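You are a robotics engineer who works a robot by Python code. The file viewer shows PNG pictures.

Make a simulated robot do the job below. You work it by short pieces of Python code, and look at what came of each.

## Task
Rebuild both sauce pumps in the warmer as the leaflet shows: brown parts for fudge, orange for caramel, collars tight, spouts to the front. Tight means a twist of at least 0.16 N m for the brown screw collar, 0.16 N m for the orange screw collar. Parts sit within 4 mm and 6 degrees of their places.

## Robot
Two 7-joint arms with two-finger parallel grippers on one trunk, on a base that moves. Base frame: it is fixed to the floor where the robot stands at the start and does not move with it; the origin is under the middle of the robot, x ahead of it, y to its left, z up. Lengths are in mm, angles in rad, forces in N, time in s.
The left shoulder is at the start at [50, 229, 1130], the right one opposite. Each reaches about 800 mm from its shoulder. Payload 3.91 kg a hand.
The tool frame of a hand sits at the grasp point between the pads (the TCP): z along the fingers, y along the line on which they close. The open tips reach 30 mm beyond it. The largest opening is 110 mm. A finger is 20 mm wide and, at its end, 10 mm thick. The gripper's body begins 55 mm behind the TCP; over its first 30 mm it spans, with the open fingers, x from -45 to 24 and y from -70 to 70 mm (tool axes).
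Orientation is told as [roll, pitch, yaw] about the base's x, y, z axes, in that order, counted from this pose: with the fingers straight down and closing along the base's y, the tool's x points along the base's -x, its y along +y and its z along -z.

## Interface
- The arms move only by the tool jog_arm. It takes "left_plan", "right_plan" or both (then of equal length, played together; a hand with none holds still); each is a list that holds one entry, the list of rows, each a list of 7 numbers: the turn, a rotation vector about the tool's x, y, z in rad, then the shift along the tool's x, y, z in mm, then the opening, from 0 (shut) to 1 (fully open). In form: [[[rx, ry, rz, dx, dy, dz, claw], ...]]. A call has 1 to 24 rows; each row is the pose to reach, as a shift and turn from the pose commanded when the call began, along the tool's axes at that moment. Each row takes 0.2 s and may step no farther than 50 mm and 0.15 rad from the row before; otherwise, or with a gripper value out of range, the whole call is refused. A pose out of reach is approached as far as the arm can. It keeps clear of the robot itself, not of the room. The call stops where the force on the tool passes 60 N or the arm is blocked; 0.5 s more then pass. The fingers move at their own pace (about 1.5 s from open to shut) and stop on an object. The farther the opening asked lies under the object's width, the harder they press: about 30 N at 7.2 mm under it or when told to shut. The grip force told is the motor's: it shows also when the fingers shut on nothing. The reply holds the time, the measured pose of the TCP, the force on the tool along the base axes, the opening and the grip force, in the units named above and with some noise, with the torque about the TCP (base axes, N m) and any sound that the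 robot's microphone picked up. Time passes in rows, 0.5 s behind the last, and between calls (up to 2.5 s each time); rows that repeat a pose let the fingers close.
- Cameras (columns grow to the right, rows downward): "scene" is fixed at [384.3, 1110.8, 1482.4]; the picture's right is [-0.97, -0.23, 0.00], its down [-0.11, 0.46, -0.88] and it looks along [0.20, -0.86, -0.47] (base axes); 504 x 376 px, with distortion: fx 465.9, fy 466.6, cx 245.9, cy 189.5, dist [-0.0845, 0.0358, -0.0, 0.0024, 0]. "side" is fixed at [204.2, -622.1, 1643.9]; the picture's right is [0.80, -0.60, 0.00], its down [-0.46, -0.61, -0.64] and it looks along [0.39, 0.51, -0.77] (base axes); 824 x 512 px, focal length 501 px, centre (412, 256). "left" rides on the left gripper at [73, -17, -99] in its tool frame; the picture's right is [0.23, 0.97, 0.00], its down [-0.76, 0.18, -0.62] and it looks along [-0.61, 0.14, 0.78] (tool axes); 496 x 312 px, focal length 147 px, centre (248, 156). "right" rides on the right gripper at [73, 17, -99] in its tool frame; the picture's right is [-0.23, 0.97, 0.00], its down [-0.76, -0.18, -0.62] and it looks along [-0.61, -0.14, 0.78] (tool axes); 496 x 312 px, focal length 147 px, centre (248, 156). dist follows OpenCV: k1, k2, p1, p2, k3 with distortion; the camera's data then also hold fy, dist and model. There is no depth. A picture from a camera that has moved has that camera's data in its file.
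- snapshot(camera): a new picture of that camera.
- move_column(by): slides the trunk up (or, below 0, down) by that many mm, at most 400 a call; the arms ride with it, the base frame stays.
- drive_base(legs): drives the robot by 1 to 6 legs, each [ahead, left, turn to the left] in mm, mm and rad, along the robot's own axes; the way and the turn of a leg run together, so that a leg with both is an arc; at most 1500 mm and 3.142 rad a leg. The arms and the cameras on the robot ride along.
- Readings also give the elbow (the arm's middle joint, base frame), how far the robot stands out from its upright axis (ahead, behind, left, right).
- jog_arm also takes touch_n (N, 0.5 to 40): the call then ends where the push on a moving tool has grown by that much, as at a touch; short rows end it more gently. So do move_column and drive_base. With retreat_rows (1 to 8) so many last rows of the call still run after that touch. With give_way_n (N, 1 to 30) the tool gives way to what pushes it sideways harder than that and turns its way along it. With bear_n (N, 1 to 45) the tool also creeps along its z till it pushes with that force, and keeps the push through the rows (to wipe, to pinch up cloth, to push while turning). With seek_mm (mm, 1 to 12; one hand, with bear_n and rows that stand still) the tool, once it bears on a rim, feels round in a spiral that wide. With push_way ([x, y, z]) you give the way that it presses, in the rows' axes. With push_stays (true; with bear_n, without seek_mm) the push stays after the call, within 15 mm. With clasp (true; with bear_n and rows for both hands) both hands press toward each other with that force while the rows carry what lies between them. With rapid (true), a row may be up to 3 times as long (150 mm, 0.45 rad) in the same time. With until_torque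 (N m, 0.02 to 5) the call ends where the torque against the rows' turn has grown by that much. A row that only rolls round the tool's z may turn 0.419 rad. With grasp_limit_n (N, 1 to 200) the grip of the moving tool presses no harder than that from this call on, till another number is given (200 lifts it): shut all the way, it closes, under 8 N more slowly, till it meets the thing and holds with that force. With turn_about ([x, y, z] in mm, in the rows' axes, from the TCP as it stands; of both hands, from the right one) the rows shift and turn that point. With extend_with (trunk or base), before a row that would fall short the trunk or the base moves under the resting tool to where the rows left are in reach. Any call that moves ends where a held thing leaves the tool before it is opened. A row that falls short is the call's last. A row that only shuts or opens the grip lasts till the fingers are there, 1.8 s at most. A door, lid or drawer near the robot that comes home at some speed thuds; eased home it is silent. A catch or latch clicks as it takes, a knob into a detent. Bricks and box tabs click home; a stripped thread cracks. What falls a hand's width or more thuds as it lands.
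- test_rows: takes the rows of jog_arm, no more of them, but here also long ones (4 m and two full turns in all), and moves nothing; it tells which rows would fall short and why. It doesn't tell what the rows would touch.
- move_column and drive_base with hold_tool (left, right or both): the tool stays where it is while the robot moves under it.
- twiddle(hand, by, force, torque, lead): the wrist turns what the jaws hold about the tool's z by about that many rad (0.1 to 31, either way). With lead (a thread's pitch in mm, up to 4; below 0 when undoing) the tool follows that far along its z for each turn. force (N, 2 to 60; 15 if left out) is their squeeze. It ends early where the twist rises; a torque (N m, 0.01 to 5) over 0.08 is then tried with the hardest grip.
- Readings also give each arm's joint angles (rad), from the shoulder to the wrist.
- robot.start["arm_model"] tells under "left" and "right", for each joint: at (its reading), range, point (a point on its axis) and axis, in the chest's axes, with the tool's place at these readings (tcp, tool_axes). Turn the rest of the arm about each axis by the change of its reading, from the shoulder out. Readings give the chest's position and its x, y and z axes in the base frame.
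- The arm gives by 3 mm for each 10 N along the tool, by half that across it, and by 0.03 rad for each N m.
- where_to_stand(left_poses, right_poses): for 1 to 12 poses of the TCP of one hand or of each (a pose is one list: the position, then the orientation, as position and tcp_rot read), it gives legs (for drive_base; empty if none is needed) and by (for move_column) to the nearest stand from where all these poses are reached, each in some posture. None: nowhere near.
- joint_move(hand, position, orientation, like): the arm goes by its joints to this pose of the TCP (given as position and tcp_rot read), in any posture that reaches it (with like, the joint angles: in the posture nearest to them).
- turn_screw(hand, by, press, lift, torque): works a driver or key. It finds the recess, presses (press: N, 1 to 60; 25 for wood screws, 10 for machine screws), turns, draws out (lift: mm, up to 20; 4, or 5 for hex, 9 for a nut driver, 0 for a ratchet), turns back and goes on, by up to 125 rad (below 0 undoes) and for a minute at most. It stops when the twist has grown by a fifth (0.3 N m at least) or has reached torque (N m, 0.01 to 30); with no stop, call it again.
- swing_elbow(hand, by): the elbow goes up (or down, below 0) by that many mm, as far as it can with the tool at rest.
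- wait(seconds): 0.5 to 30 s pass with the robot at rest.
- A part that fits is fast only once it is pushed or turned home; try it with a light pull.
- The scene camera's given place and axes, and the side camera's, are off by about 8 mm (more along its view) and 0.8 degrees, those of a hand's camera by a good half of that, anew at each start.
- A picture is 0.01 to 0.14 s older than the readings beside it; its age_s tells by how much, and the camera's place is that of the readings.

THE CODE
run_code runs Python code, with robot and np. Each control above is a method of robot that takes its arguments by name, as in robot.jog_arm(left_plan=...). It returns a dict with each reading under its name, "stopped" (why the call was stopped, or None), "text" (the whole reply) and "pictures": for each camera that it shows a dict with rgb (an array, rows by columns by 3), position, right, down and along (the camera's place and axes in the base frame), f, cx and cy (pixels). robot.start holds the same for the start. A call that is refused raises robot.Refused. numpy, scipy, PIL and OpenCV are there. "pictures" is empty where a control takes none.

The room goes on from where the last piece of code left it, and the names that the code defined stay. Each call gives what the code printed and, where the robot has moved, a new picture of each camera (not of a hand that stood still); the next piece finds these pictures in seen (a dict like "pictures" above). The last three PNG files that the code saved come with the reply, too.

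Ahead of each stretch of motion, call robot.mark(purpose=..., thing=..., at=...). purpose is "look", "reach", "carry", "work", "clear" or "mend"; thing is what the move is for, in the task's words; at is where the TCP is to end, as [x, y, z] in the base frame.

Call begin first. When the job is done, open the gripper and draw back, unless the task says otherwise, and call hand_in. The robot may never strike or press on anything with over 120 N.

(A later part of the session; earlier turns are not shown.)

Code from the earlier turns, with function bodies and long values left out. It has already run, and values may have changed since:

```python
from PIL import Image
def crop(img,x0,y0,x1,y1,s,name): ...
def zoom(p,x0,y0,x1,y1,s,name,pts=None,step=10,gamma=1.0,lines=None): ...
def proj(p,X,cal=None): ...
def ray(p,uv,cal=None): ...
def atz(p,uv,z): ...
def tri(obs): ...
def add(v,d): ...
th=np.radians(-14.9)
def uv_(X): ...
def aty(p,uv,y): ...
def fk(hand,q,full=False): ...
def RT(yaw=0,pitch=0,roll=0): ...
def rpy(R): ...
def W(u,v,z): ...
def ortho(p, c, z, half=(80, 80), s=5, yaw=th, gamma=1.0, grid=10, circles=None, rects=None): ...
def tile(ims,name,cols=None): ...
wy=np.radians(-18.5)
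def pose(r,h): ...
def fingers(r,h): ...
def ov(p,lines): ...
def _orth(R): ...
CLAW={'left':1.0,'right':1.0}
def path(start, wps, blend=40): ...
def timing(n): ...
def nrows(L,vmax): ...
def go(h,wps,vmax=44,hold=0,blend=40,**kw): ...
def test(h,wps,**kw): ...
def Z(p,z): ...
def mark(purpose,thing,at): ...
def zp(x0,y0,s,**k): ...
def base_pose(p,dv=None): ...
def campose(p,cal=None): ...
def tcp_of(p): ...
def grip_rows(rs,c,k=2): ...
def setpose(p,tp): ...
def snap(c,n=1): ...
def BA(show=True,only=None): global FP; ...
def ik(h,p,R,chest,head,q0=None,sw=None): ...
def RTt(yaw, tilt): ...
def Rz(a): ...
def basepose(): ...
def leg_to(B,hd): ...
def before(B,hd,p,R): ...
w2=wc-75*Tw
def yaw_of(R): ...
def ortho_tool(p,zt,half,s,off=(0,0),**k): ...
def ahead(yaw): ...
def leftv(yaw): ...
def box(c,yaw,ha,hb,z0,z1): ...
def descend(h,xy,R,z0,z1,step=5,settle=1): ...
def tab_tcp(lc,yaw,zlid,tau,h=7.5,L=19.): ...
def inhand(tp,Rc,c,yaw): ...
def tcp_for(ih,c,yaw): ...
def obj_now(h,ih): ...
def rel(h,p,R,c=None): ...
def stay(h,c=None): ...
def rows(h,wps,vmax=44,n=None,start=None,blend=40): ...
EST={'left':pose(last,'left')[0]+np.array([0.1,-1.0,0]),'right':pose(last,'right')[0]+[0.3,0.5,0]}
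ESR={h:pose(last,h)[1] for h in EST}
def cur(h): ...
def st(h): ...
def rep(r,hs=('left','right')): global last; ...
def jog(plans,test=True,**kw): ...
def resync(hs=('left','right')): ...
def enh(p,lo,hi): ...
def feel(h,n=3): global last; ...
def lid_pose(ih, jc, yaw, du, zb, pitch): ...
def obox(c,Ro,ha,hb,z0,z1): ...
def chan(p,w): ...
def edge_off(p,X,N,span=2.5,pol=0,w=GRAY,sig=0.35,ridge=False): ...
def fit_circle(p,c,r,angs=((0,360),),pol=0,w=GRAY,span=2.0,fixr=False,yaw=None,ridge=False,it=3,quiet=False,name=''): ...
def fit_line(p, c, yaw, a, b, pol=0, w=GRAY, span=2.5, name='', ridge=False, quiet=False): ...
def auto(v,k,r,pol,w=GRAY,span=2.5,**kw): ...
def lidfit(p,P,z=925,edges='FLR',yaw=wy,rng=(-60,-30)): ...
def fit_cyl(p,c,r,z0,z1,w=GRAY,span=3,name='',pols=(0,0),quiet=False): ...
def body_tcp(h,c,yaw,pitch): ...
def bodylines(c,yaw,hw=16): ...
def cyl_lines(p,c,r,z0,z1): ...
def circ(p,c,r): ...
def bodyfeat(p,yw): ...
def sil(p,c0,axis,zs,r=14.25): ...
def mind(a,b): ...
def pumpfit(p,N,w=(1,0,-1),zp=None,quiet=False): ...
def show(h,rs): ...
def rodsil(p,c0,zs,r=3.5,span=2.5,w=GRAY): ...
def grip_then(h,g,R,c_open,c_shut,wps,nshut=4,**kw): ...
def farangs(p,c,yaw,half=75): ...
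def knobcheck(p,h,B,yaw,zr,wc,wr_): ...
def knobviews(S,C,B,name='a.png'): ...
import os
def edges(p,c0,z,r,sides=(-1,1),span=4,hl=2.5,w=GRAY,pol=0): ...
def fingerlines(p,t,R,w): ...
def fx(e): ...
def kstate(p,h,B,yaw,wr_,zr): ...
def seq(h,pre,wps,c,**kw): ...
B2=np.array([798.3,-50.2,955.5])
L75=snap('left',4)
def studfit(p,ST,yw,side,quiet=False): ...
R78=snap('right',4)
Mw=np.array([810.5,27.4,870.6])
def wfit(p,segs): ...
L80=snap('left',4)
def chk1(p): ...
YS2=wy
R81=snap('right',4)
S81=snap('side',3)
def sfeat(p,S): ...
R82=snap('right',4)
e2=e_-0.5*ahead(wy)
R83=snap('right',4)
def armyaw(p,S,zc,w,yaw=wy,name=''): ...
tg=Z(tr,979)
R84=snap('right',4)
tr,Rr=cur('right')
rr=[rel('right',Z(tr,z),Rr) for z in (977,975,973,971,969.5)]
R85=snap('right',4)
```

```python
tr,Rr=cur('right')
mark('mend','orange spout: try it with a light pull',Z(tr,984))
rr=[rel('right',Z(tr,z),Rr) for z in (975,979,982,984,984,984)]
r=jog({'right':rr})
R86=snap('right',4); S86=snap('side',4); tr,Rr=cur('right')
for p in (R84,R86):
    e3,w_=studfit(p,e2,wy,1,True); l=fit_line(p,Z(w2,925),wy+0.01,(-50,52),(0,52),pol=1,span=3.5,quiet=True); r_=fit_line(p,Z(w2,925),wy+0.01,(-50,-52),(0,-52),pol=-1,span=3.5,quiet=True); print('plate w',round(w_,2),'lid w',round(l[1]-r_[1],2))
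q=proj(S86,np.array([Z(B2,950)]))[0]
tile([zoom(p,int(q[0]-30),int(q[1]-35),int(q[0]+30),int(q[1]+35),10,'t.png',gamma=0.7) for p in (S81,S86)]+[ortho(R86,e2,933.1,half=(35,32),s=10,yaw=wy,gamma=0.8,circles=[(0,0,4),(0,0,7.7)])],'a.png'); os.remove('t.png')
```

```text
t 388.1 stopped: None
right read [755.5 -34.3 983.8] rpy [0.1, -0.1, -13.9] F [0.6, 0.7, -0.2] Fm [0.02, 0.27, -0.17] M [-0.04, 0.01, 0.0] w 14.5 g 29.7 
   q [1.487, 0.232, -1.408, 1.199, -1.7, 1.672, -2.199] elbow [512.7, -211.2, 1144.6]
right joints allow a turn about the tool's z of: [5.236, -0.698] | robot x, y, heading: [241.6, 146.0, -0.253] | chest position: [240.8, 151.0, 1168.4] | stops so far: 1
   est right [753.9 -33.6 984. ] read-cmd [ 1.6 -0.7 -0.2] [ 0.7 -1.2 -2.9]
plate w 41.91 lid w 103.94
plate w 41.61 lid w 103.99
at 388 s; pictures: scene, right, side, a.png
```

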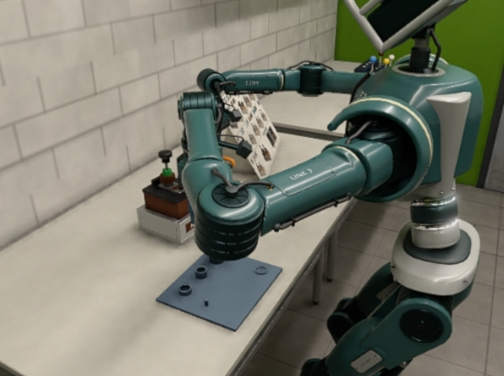

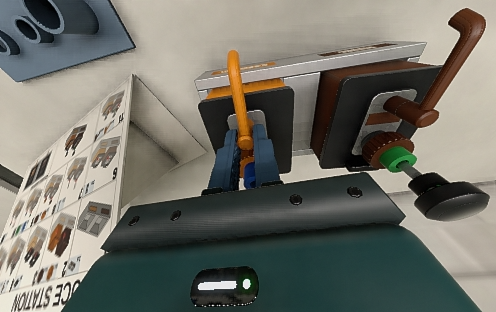

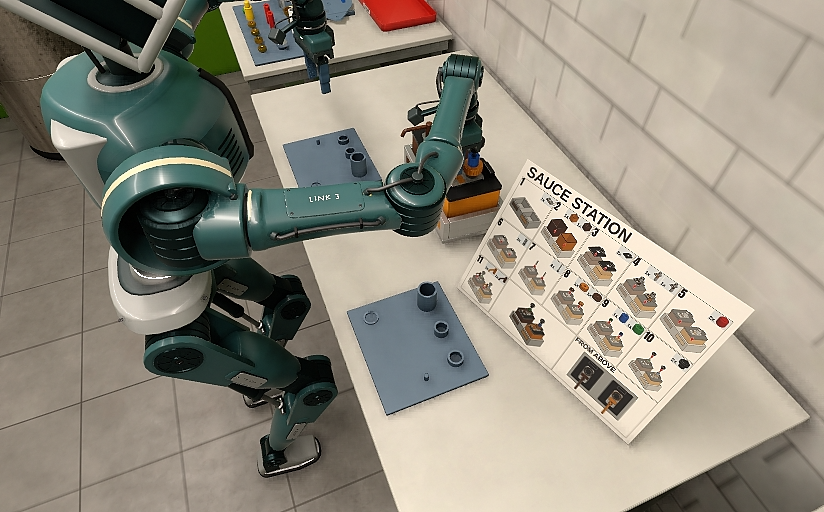

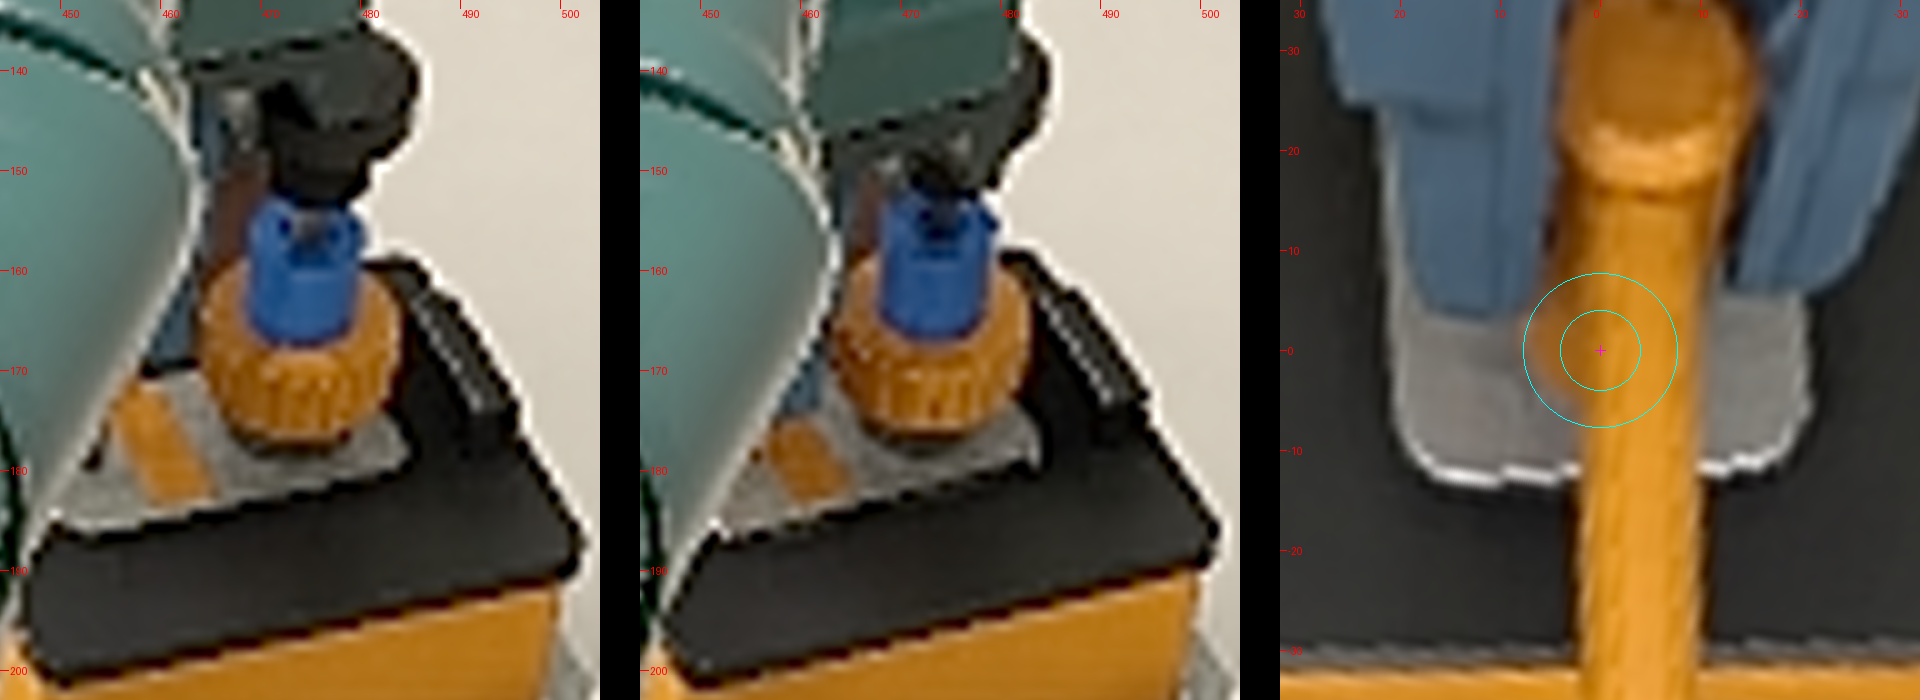

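```python
tr,Rr=cur('right')
mark('mend','orange spout: lift it off the stud to set it on afresh',Z(tr,993.5))
rr=[rel('right',Z(tr,z),Rr) for z in (989,994.5,993.5,993.5)]
r=jog({'right':rr})
R87=snap('right',4); tr,Rr=cur('right')
e3,w_=studfit(R87,e2,wy+0.02,1); print('tcp-stud',(tr-e3)@ahead(wy),(tr-e3)@leftv(wy))
armyaw(R87,np.array([752.6,-33.5,0]),978,(1,0,-1),wy,'R87')
fit_line(R87,Z(w2,925),wy,(-50,52),(45,52),pol=1,span=3.5,name='lid2 left')
ortho(R87,e3,933.1,half=(36,56),s=12,yaw=wy,gamma=0.8,circles=[(0,0,4)]).save('a.png')
```

```text
t 389.0 stopped: None
right read [755.  -32.  994.7] rpy [0.1, -0.1, -13.9] F [-0.2, -0.4, -0.2] Fm None M [-0.04, -0.04, 0.02] w 14.5 g 30.0 
   q [1.503, 0.23, -1.401, 1.201, -1.689, 1.688, -2.196] elbow [512.4, -210.0, 1152.6]
right joints allow a turn about the tool's z of: [5.236, -0.698] | robot x, y, heading: [241.6, 146.0, -0.253] | chest position: [240.9, 151.0, 1168.4] | stops so far: 1
   est right [753.9 -33.6 993.5] read-cmd [1.1 1.6 1.2] [ 0.5 -2.2 -2.9]
front mid [-12.82, 8.5] turn deg 1.69 mad 0.21
left mid [0.5, 20.12] turn deg 0.2 mad 0.12
right mid [0.5, -21.41] turn deg 0.45 mad 0.14
tcp-stud 2.625430689053203 0.5326752291357151
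R87 arm yaw rel wy -0.37 rel given -0.37 width 8.5 edges [-0. -0.] root [752.6 -33.5 978. ]
lid2 left mid [-2.5, 52.15] turn deg 0.66 mad 0.2
at 389 s; pictures: scene, right, side, a.png
```

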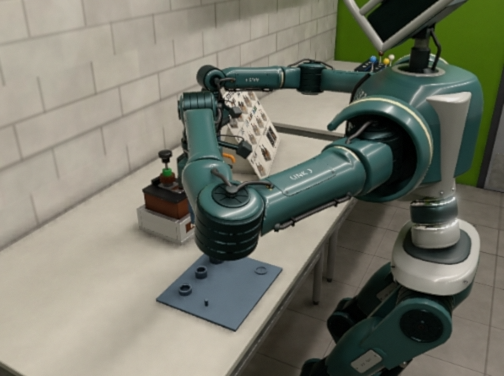

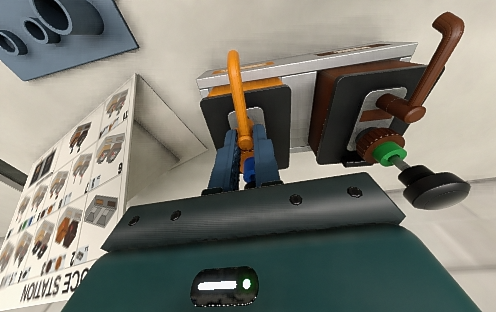

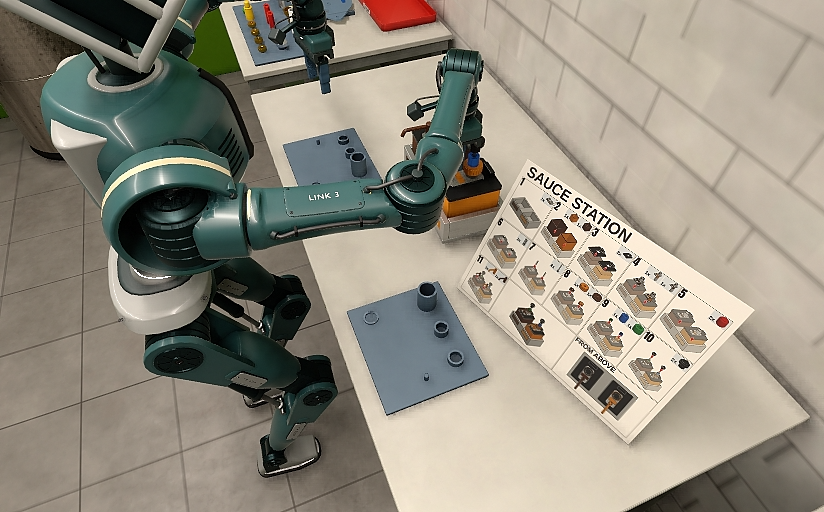

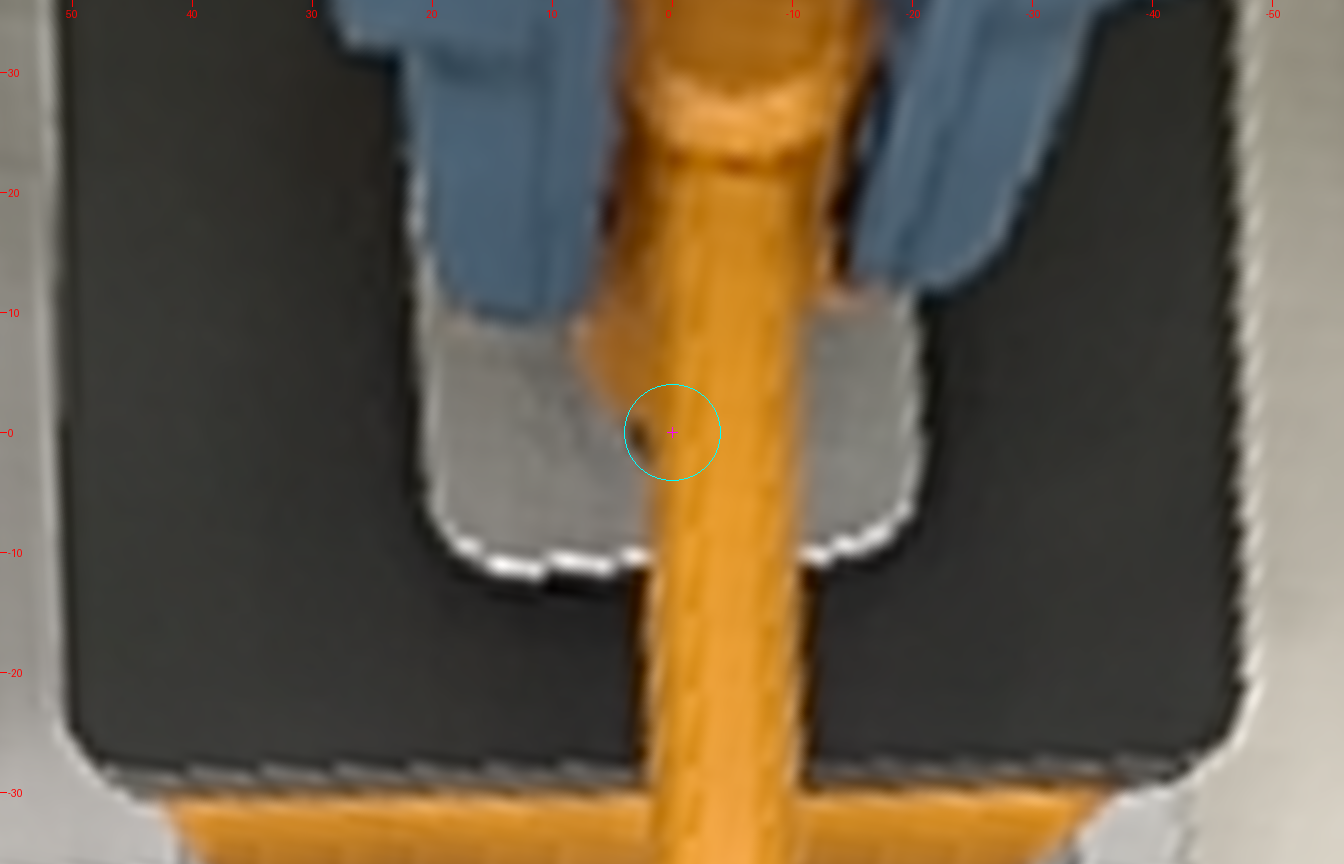

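```python
tg=tr-0.7*ahead(wy)-0.2*leftv(wy)
mark('work','orange spout: press it onto the caramel stud',Z(tg,979.5))
rr=[rel('right',Z(tg,z),Rr) for z in np.r_[993,np.arange(992,969,-2.)]]
r=jog({'right':rr},touch_n=22)
R88=snap('right',4)
armyaw(R88,np.array([752.0,-33.5,0]),963.6,(1,0,-1),wy,'R88')
```

```text
t 391.9 stopped: None
right read [753.4 -34.1 978.9] rpy [0.1, -0.1, -13.9] F [-1.0, -1.4, 17.4] Fm None M [-0.03, 0.3, 0.0] w 14.5 g 30.6 
   q [1.477, 0.234, -1.414, 1.203, -1.703, 1.663, -2.199] elbow [511.7, -212.6, 1143.5]
right joints allow a turn about the tool's z of: [5.236, -0.698] | robot x, y, heading: [241.6, 146.0, -0.253] | chest position: [238.4, 149.3, 1169.1] | heard: snap | stops so far: 1
   est right [753.2 -33.6 970.9] read-cmd [ 0.3 -0.5  8.9] [ 0.7 -1.2 -2.9]
R88 arm yaw rel wy -0.29 rel given -0.29 width 7.8 edges [ 0.2 -0.5] root [752.3 -32.7 963.6]
at 392 s; pictures: scene, right, side
```

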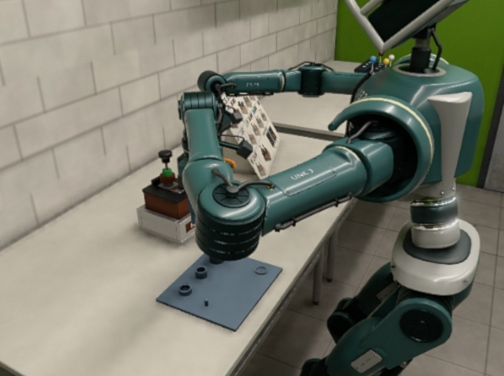

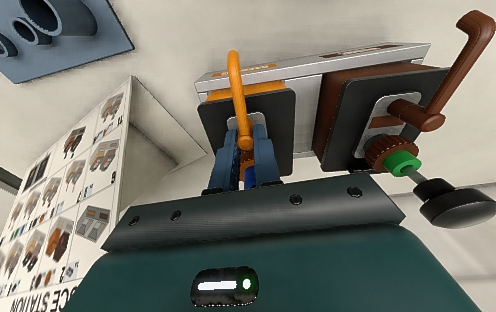

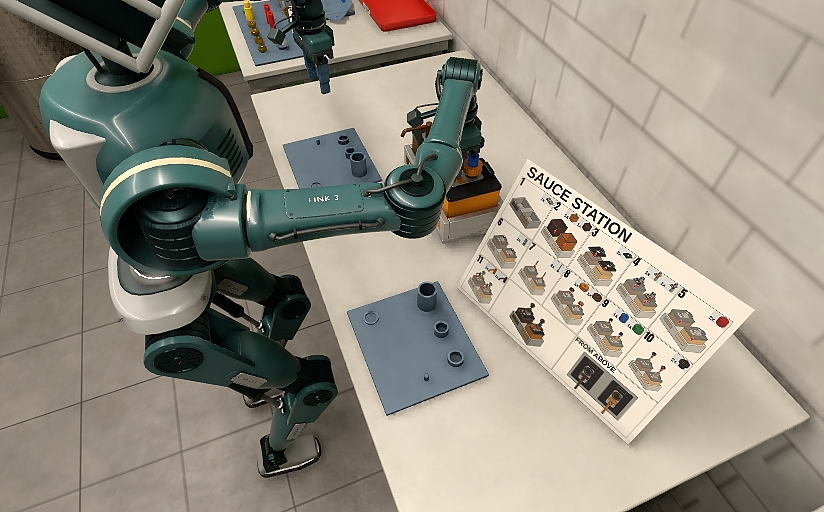

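```python
import inspect
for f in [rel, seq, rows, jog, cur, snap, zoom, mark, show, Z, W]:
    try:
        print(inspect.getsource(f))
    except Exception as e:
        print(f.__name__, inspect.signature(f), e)
print(EST, CLAW)
print(cur('right'))
```

```text
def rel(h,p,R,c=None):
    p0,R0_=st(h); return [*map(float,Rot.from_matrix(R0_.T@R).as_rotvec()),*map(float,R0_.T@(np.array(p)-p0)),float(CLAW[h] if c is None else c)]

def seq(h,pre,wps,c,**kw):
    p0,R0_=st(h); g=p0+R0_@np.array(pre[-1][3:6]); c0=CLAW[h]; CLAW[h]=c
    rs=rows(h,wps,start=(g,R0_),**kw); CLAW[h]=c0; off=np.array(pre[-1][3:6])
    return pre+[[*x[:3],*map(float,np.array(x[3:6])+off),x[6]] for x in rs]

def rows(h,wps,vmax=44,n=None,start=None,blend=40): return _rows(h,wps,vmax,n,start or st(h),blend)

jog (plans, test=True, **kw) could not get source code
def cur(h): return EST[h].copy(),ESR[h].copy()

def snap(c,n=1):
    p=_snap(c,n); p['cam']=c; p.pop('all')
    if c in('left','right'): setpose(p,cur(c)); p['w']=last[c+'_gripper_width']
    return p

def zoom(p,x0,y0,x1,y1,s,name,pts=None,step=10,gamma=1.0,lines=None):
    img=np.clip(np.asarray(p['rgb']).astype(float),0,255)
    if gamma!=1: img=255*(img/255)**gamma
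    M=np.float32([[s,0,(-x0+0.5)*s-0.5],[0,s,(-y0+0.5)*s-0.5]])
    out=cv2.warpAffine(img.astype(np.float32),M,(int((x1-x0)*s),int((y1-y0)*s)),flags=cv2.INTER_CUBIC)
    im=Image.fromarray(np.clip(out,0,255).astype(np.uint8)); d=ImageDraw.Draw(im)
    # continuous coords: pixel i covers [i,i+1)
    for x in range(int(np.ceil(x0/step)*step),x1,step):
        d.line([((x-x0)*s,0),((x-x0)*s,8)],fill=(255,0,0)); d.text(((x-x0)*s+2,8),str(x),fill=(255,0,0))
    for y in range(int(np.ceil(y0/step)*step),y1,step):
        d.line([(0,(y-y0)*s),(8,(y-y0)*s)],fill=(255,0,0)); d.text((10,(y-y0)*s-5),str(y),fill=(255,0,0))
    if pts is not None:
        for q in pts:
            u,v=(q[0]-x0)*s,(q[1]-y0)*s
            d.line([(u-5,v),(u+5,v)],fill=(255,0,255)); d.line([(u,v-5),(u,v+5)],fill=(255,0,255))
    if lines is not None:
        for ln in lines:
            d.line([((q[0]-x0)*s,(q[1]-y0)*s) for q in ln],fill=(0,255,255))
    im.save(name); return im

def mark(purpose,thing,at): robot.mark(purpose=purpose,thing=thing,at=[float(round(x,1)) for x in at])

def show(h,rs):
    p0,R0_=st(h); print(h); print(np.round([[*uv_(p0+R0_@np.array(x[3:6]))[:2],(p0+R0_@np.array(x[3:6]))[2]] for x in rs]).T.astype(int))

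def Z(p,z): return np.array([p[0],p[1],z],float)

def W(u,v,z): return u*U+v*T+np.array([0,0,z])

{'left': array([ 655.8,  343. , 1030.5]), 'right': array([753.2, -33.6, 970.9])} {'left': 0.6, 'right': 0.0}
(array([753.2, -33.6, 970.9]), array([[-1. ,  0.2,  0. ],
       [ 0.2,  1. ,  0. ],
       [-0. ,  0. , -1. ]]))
at 392 s; pictures: none, as the robot has not moved
```

```python
ps=snap('side',3); pc=snap('scene',3); pr=snap('right',2)
Image.fromarray(np.clip(ps['rgb'],0,255).astype(np.uint8)).save('side.png')
Image.fromarray(np.clip(pc['rgb'],0,255).astype(np.uint8)).resize((1008,752),Image.BICUBIC).save('scene.png')
Image.fromarray(np.clip(pr['rgb'],0,255).astype(np.uint8)).resize((992,624),Image.BICUBIC).save('right.png')
print(st('right'))
print(last['text'])
print(tr, Rr)
```

```text
(array([753.2, -33.6, 970.9]), array([[-1. ,  0.2,  0. ],
       [ 0.2,  1. ,  0. ],
       [-0. ,  0. , -1. ]]))
time: 391.9
left_position: [657.3, 344.1, 1034.7]
left_tcp_rot: [-0.004, 0.004, -0.113]
left_wrist_force: [-0.5, 0.4, 0.1]
left_moment: [-0.02, 0.01, 0.0]
left_gripper_width: 65.4
left_gripper_force: 0.1
left_joint angles: [1.457, 1.246, -1.246, 2.176, -1.471, 1.768, -2.066]
left_elbow: [531.7, 606.7, 1161.6]
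right_position: [753.4, -34.1, 978.9]
right_tcp_rot: [0.001, -0.001, -0.242]
right_wrist_force: [-1.0, -1.4, 17.4]
right_moment: [-0.03, 0.3, 0.0]
right_gripper_width: 14.5
right_gripper_force: 30.6
right_joint angles: [1.477, 0.234, -1.414, 1.203, -1.703, 1.663, -2.199]
right_elbow: [511.7, -212.6, 1143.5]
right joints allow a turn about the tool's z of: [5.236, -0.698]
trunk travel left (down, up): [-389.0, 114.0]
robot x, y, heading: [241.6, 146.0, -0.253]
stands out: [590.0, 295.0, 583.0, 349.0]
chest position: [238.4, 149.3, 1169.1]
chest axes: [[0.9682, -0.2503, 0.0014], [0.2503, 0.9682, 0.0], [-0.0014, 0.0003, 1.0]]
heard: snap
stops so far: 1
[753.9 -33.6 993.5] [[-1.   0.2  0. ]
 [ 0.2  1.   0. ]
 [ 0.   0.  -1. ]]
at 392 s; pictures: side.png, scene.png, right.png
```

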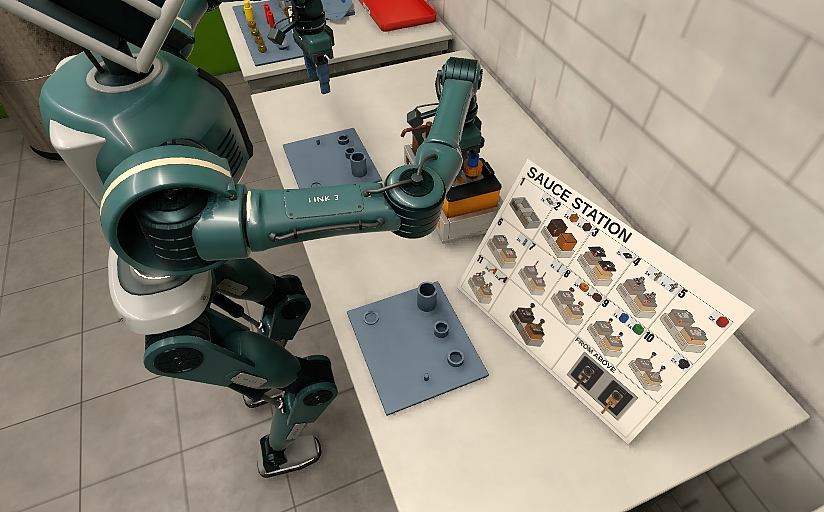

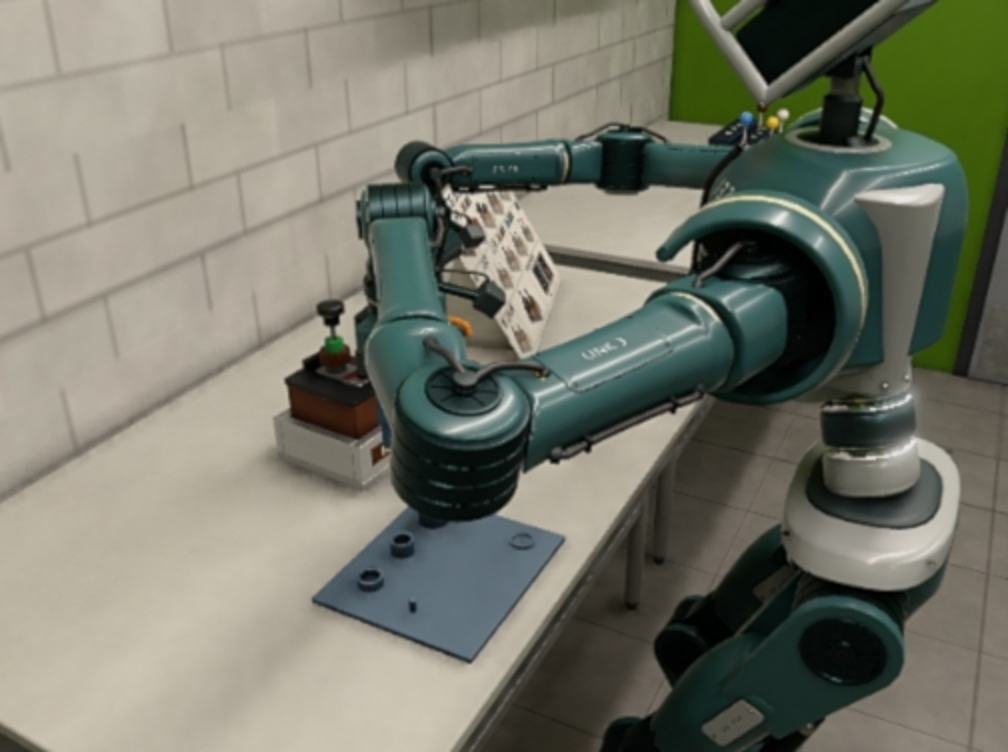

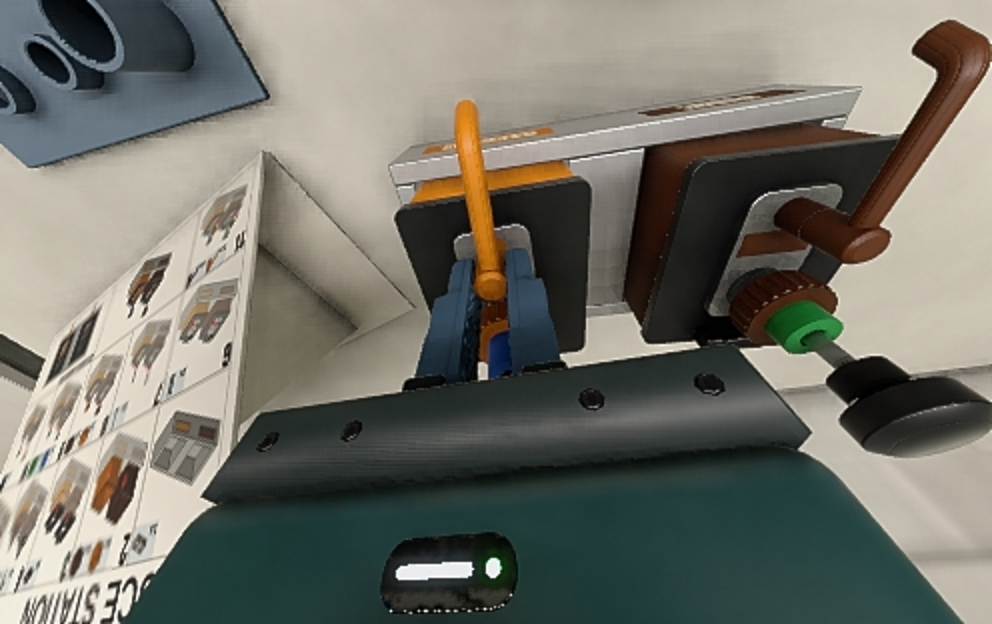

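```python
t0,R0r=cur('right')
end=W(520,-60,1030)
pre=[rel('right',Z(t0,978.3),R0r,0.0),rel('right',Z(t0,978.3),R0r,0.36)]
wps=[(Z(t0,1040),R0r,0.36),(W(620,80,1045),R0r,0.5),(end,R0r,0.6)]
rr=seq('right',pre,wps,0.36)
show('right',rr); print(np.round(rr,2)); print(uv_(t0), end)
print(robot.test_rows(right_plan=[rr])['text'])
```

```text
right
[[ 736  736  736  735  714  678  643  611  585  559  538  525  520]
 [ 161  161  161  160  146  121   95   65   30   -5  -35  -53  -60]
 [ 978  978  989 1013 1040 1042 1044 1043 1040 1036 1033 1031 1030]]
[[   0.     0.     0.    -0.     0.    -7.4    0. ]
 [   0.     0.     0.    -0.     0.    -7.4    0.4]
 [   0.     0.     0.    -0.     0.   -17.6    0.4]
 [   0.     0.     0.     1.1   -0.8  -42.3    0.4]
 [   0.     0.     0.    22.7  -15.1  -68.8    0.4]
 [   0.     0.     0.    59.   -39.3  -71.6    0.4]
 [   0.     0.     0.    95.2  -63.9  -73.     0.5]
 [   0.     0.     0.   127.6  -93.2  -72.2    0.5]
 [   0.     0.     0.   154.5 -127.5  -68.8    0.5]
 [   0.     0.     0.   180.6 -162.5  -65.     0.6]
 [   0.     0.     0.   202.7 -192.2  -61.8    0.6]
 [   0.     0.     0.   216.2 -210.2  -59.9    0.6]
 [   0.     0.     0.   221.  -216.7  -59.1    0.6]]
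[736.5 161.2 970.9] [ 487.1 -191.7 1030. ]
every row is in reach
at 392 s; pictures: scene, side
```

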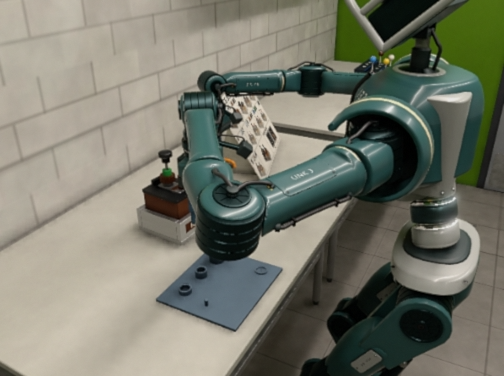

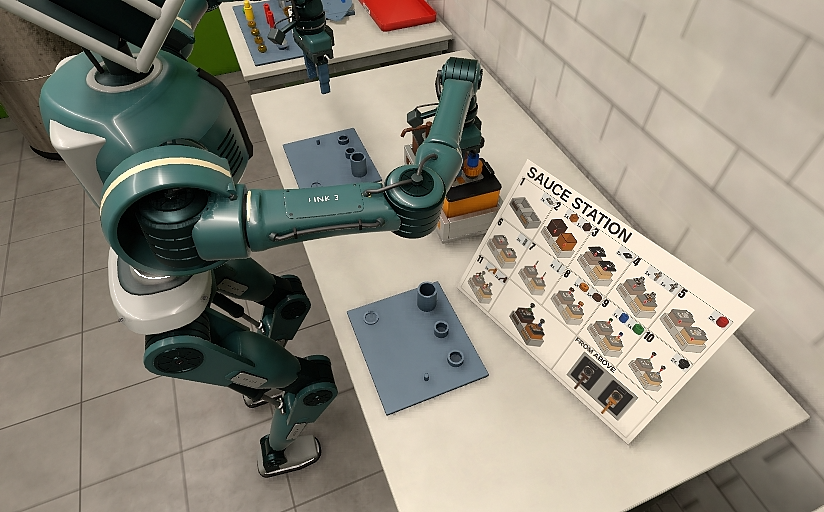

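```python
mark('clear','orange spout',end)
r=jog({'right':rr},test=False)
print(last['text'])
```

```text
t 395.6 stopped: None
right read [ 486.3 -190.7 1030. ] rpy [0.2, -0.3, -13.7] F [1.4, -0.8, 1.1] Fm None M [0.02, 0.01, 0.01] w 66.0 g 0.1 
   q [1.415, 1.25, -1.199, 2.32, -1.454, 1.765, -2.084] elbow [269.4, -391.2, 1159.4]
right joints allow a turn about the tool's z of: [5.061, -0.873] | robot x, y, heading: [241.6, 146.0, -0.253] | chest position: [240.8, 150.2, 1167.8] | stops so far: 1
   est right [ 487.  -191.5 1030. ] read-cmd [-0.8  1.   0. ] [ 1.7 -5.4  0.4]
time: 395.6
left_position: [658.4, 342.6, 1032.3]
left_tcp_rot: [-0.004, 0.004, -0.113]
left_wrist_force: [-0.2, 0.1, -0.5]
left_moment: [-0.03, 0.01, 0.03]
left_gripper_width: 65.4
left_gripper_force: 0.1
left_joint angles: [1.457, 1.246, -1.246, 2.176, -1.47, 1.77, -2.066]
left_elbow: [531.7, 606.7, 1161.6]
right_position: [486.3, -190.7, 1030.0]
right_tcp_rot: [0.003, -0.005, -0.239]
right_wrist_force: [1.4, -0.8, 1.1]
right_moment: [0.02, 0.01, 0.01]
right_gripper_width: 66.0
right_gripper_force: 0.1
right_joint angles: [1.415, 1.25, -1.199, 2.32, -1.454, 1.765, -2.084]
right_elbow: [269.4, -391.2, 1159.4]
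right joints allow a turn about the tool's z of: [5.061, -0.873]
trunk travel left (down, up): [-389.0, 114.0]
robot x, y, heading: [241.6, 146.0, -0.253]
stands out: [405.0, 295.0, 583.0, 582.0]
chest position: [240.8, 150.2, 1167.8]
chest axes: [[0.9682, -0.2503, 0.0], [0.2503, 0.9682, 0.0], [0.0, 0.0, 1.0]]
stops so far: 1
at 396 s; pictures: scene, right, side
```

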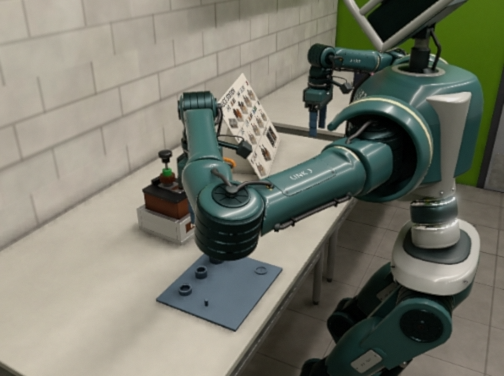

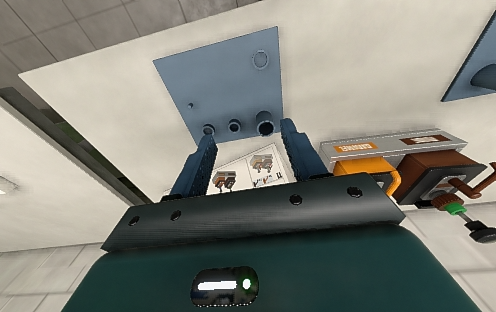

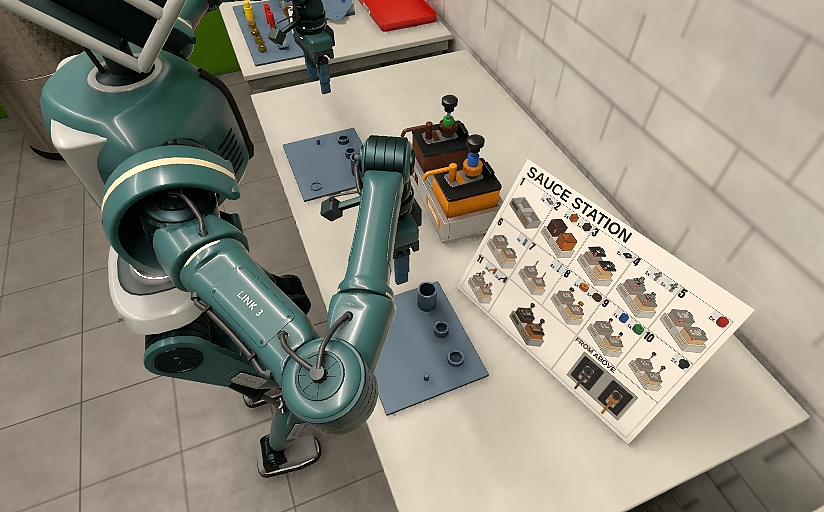

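```python
ps=snap('side',6); pl=snap('left',4); pr=snap('right',4)
zoom(ps,390,85,520,250,9,'a.png',gamma=0.75)
zoom(ps,455,150,760,450,6,'b.png',step=50)
a=np.clip(pl['rgb'],0,255).astype(np.uint8); b=np.clip(pr['rgb'],0,255).astype(np.uint8)
Image.fromarray(np.vstack([a,b])).resize((496*3,624*3),Image.BICUBIC).save('c.png')
```

```text
at 396 s; pictures: a.png, b.png, c.png
```

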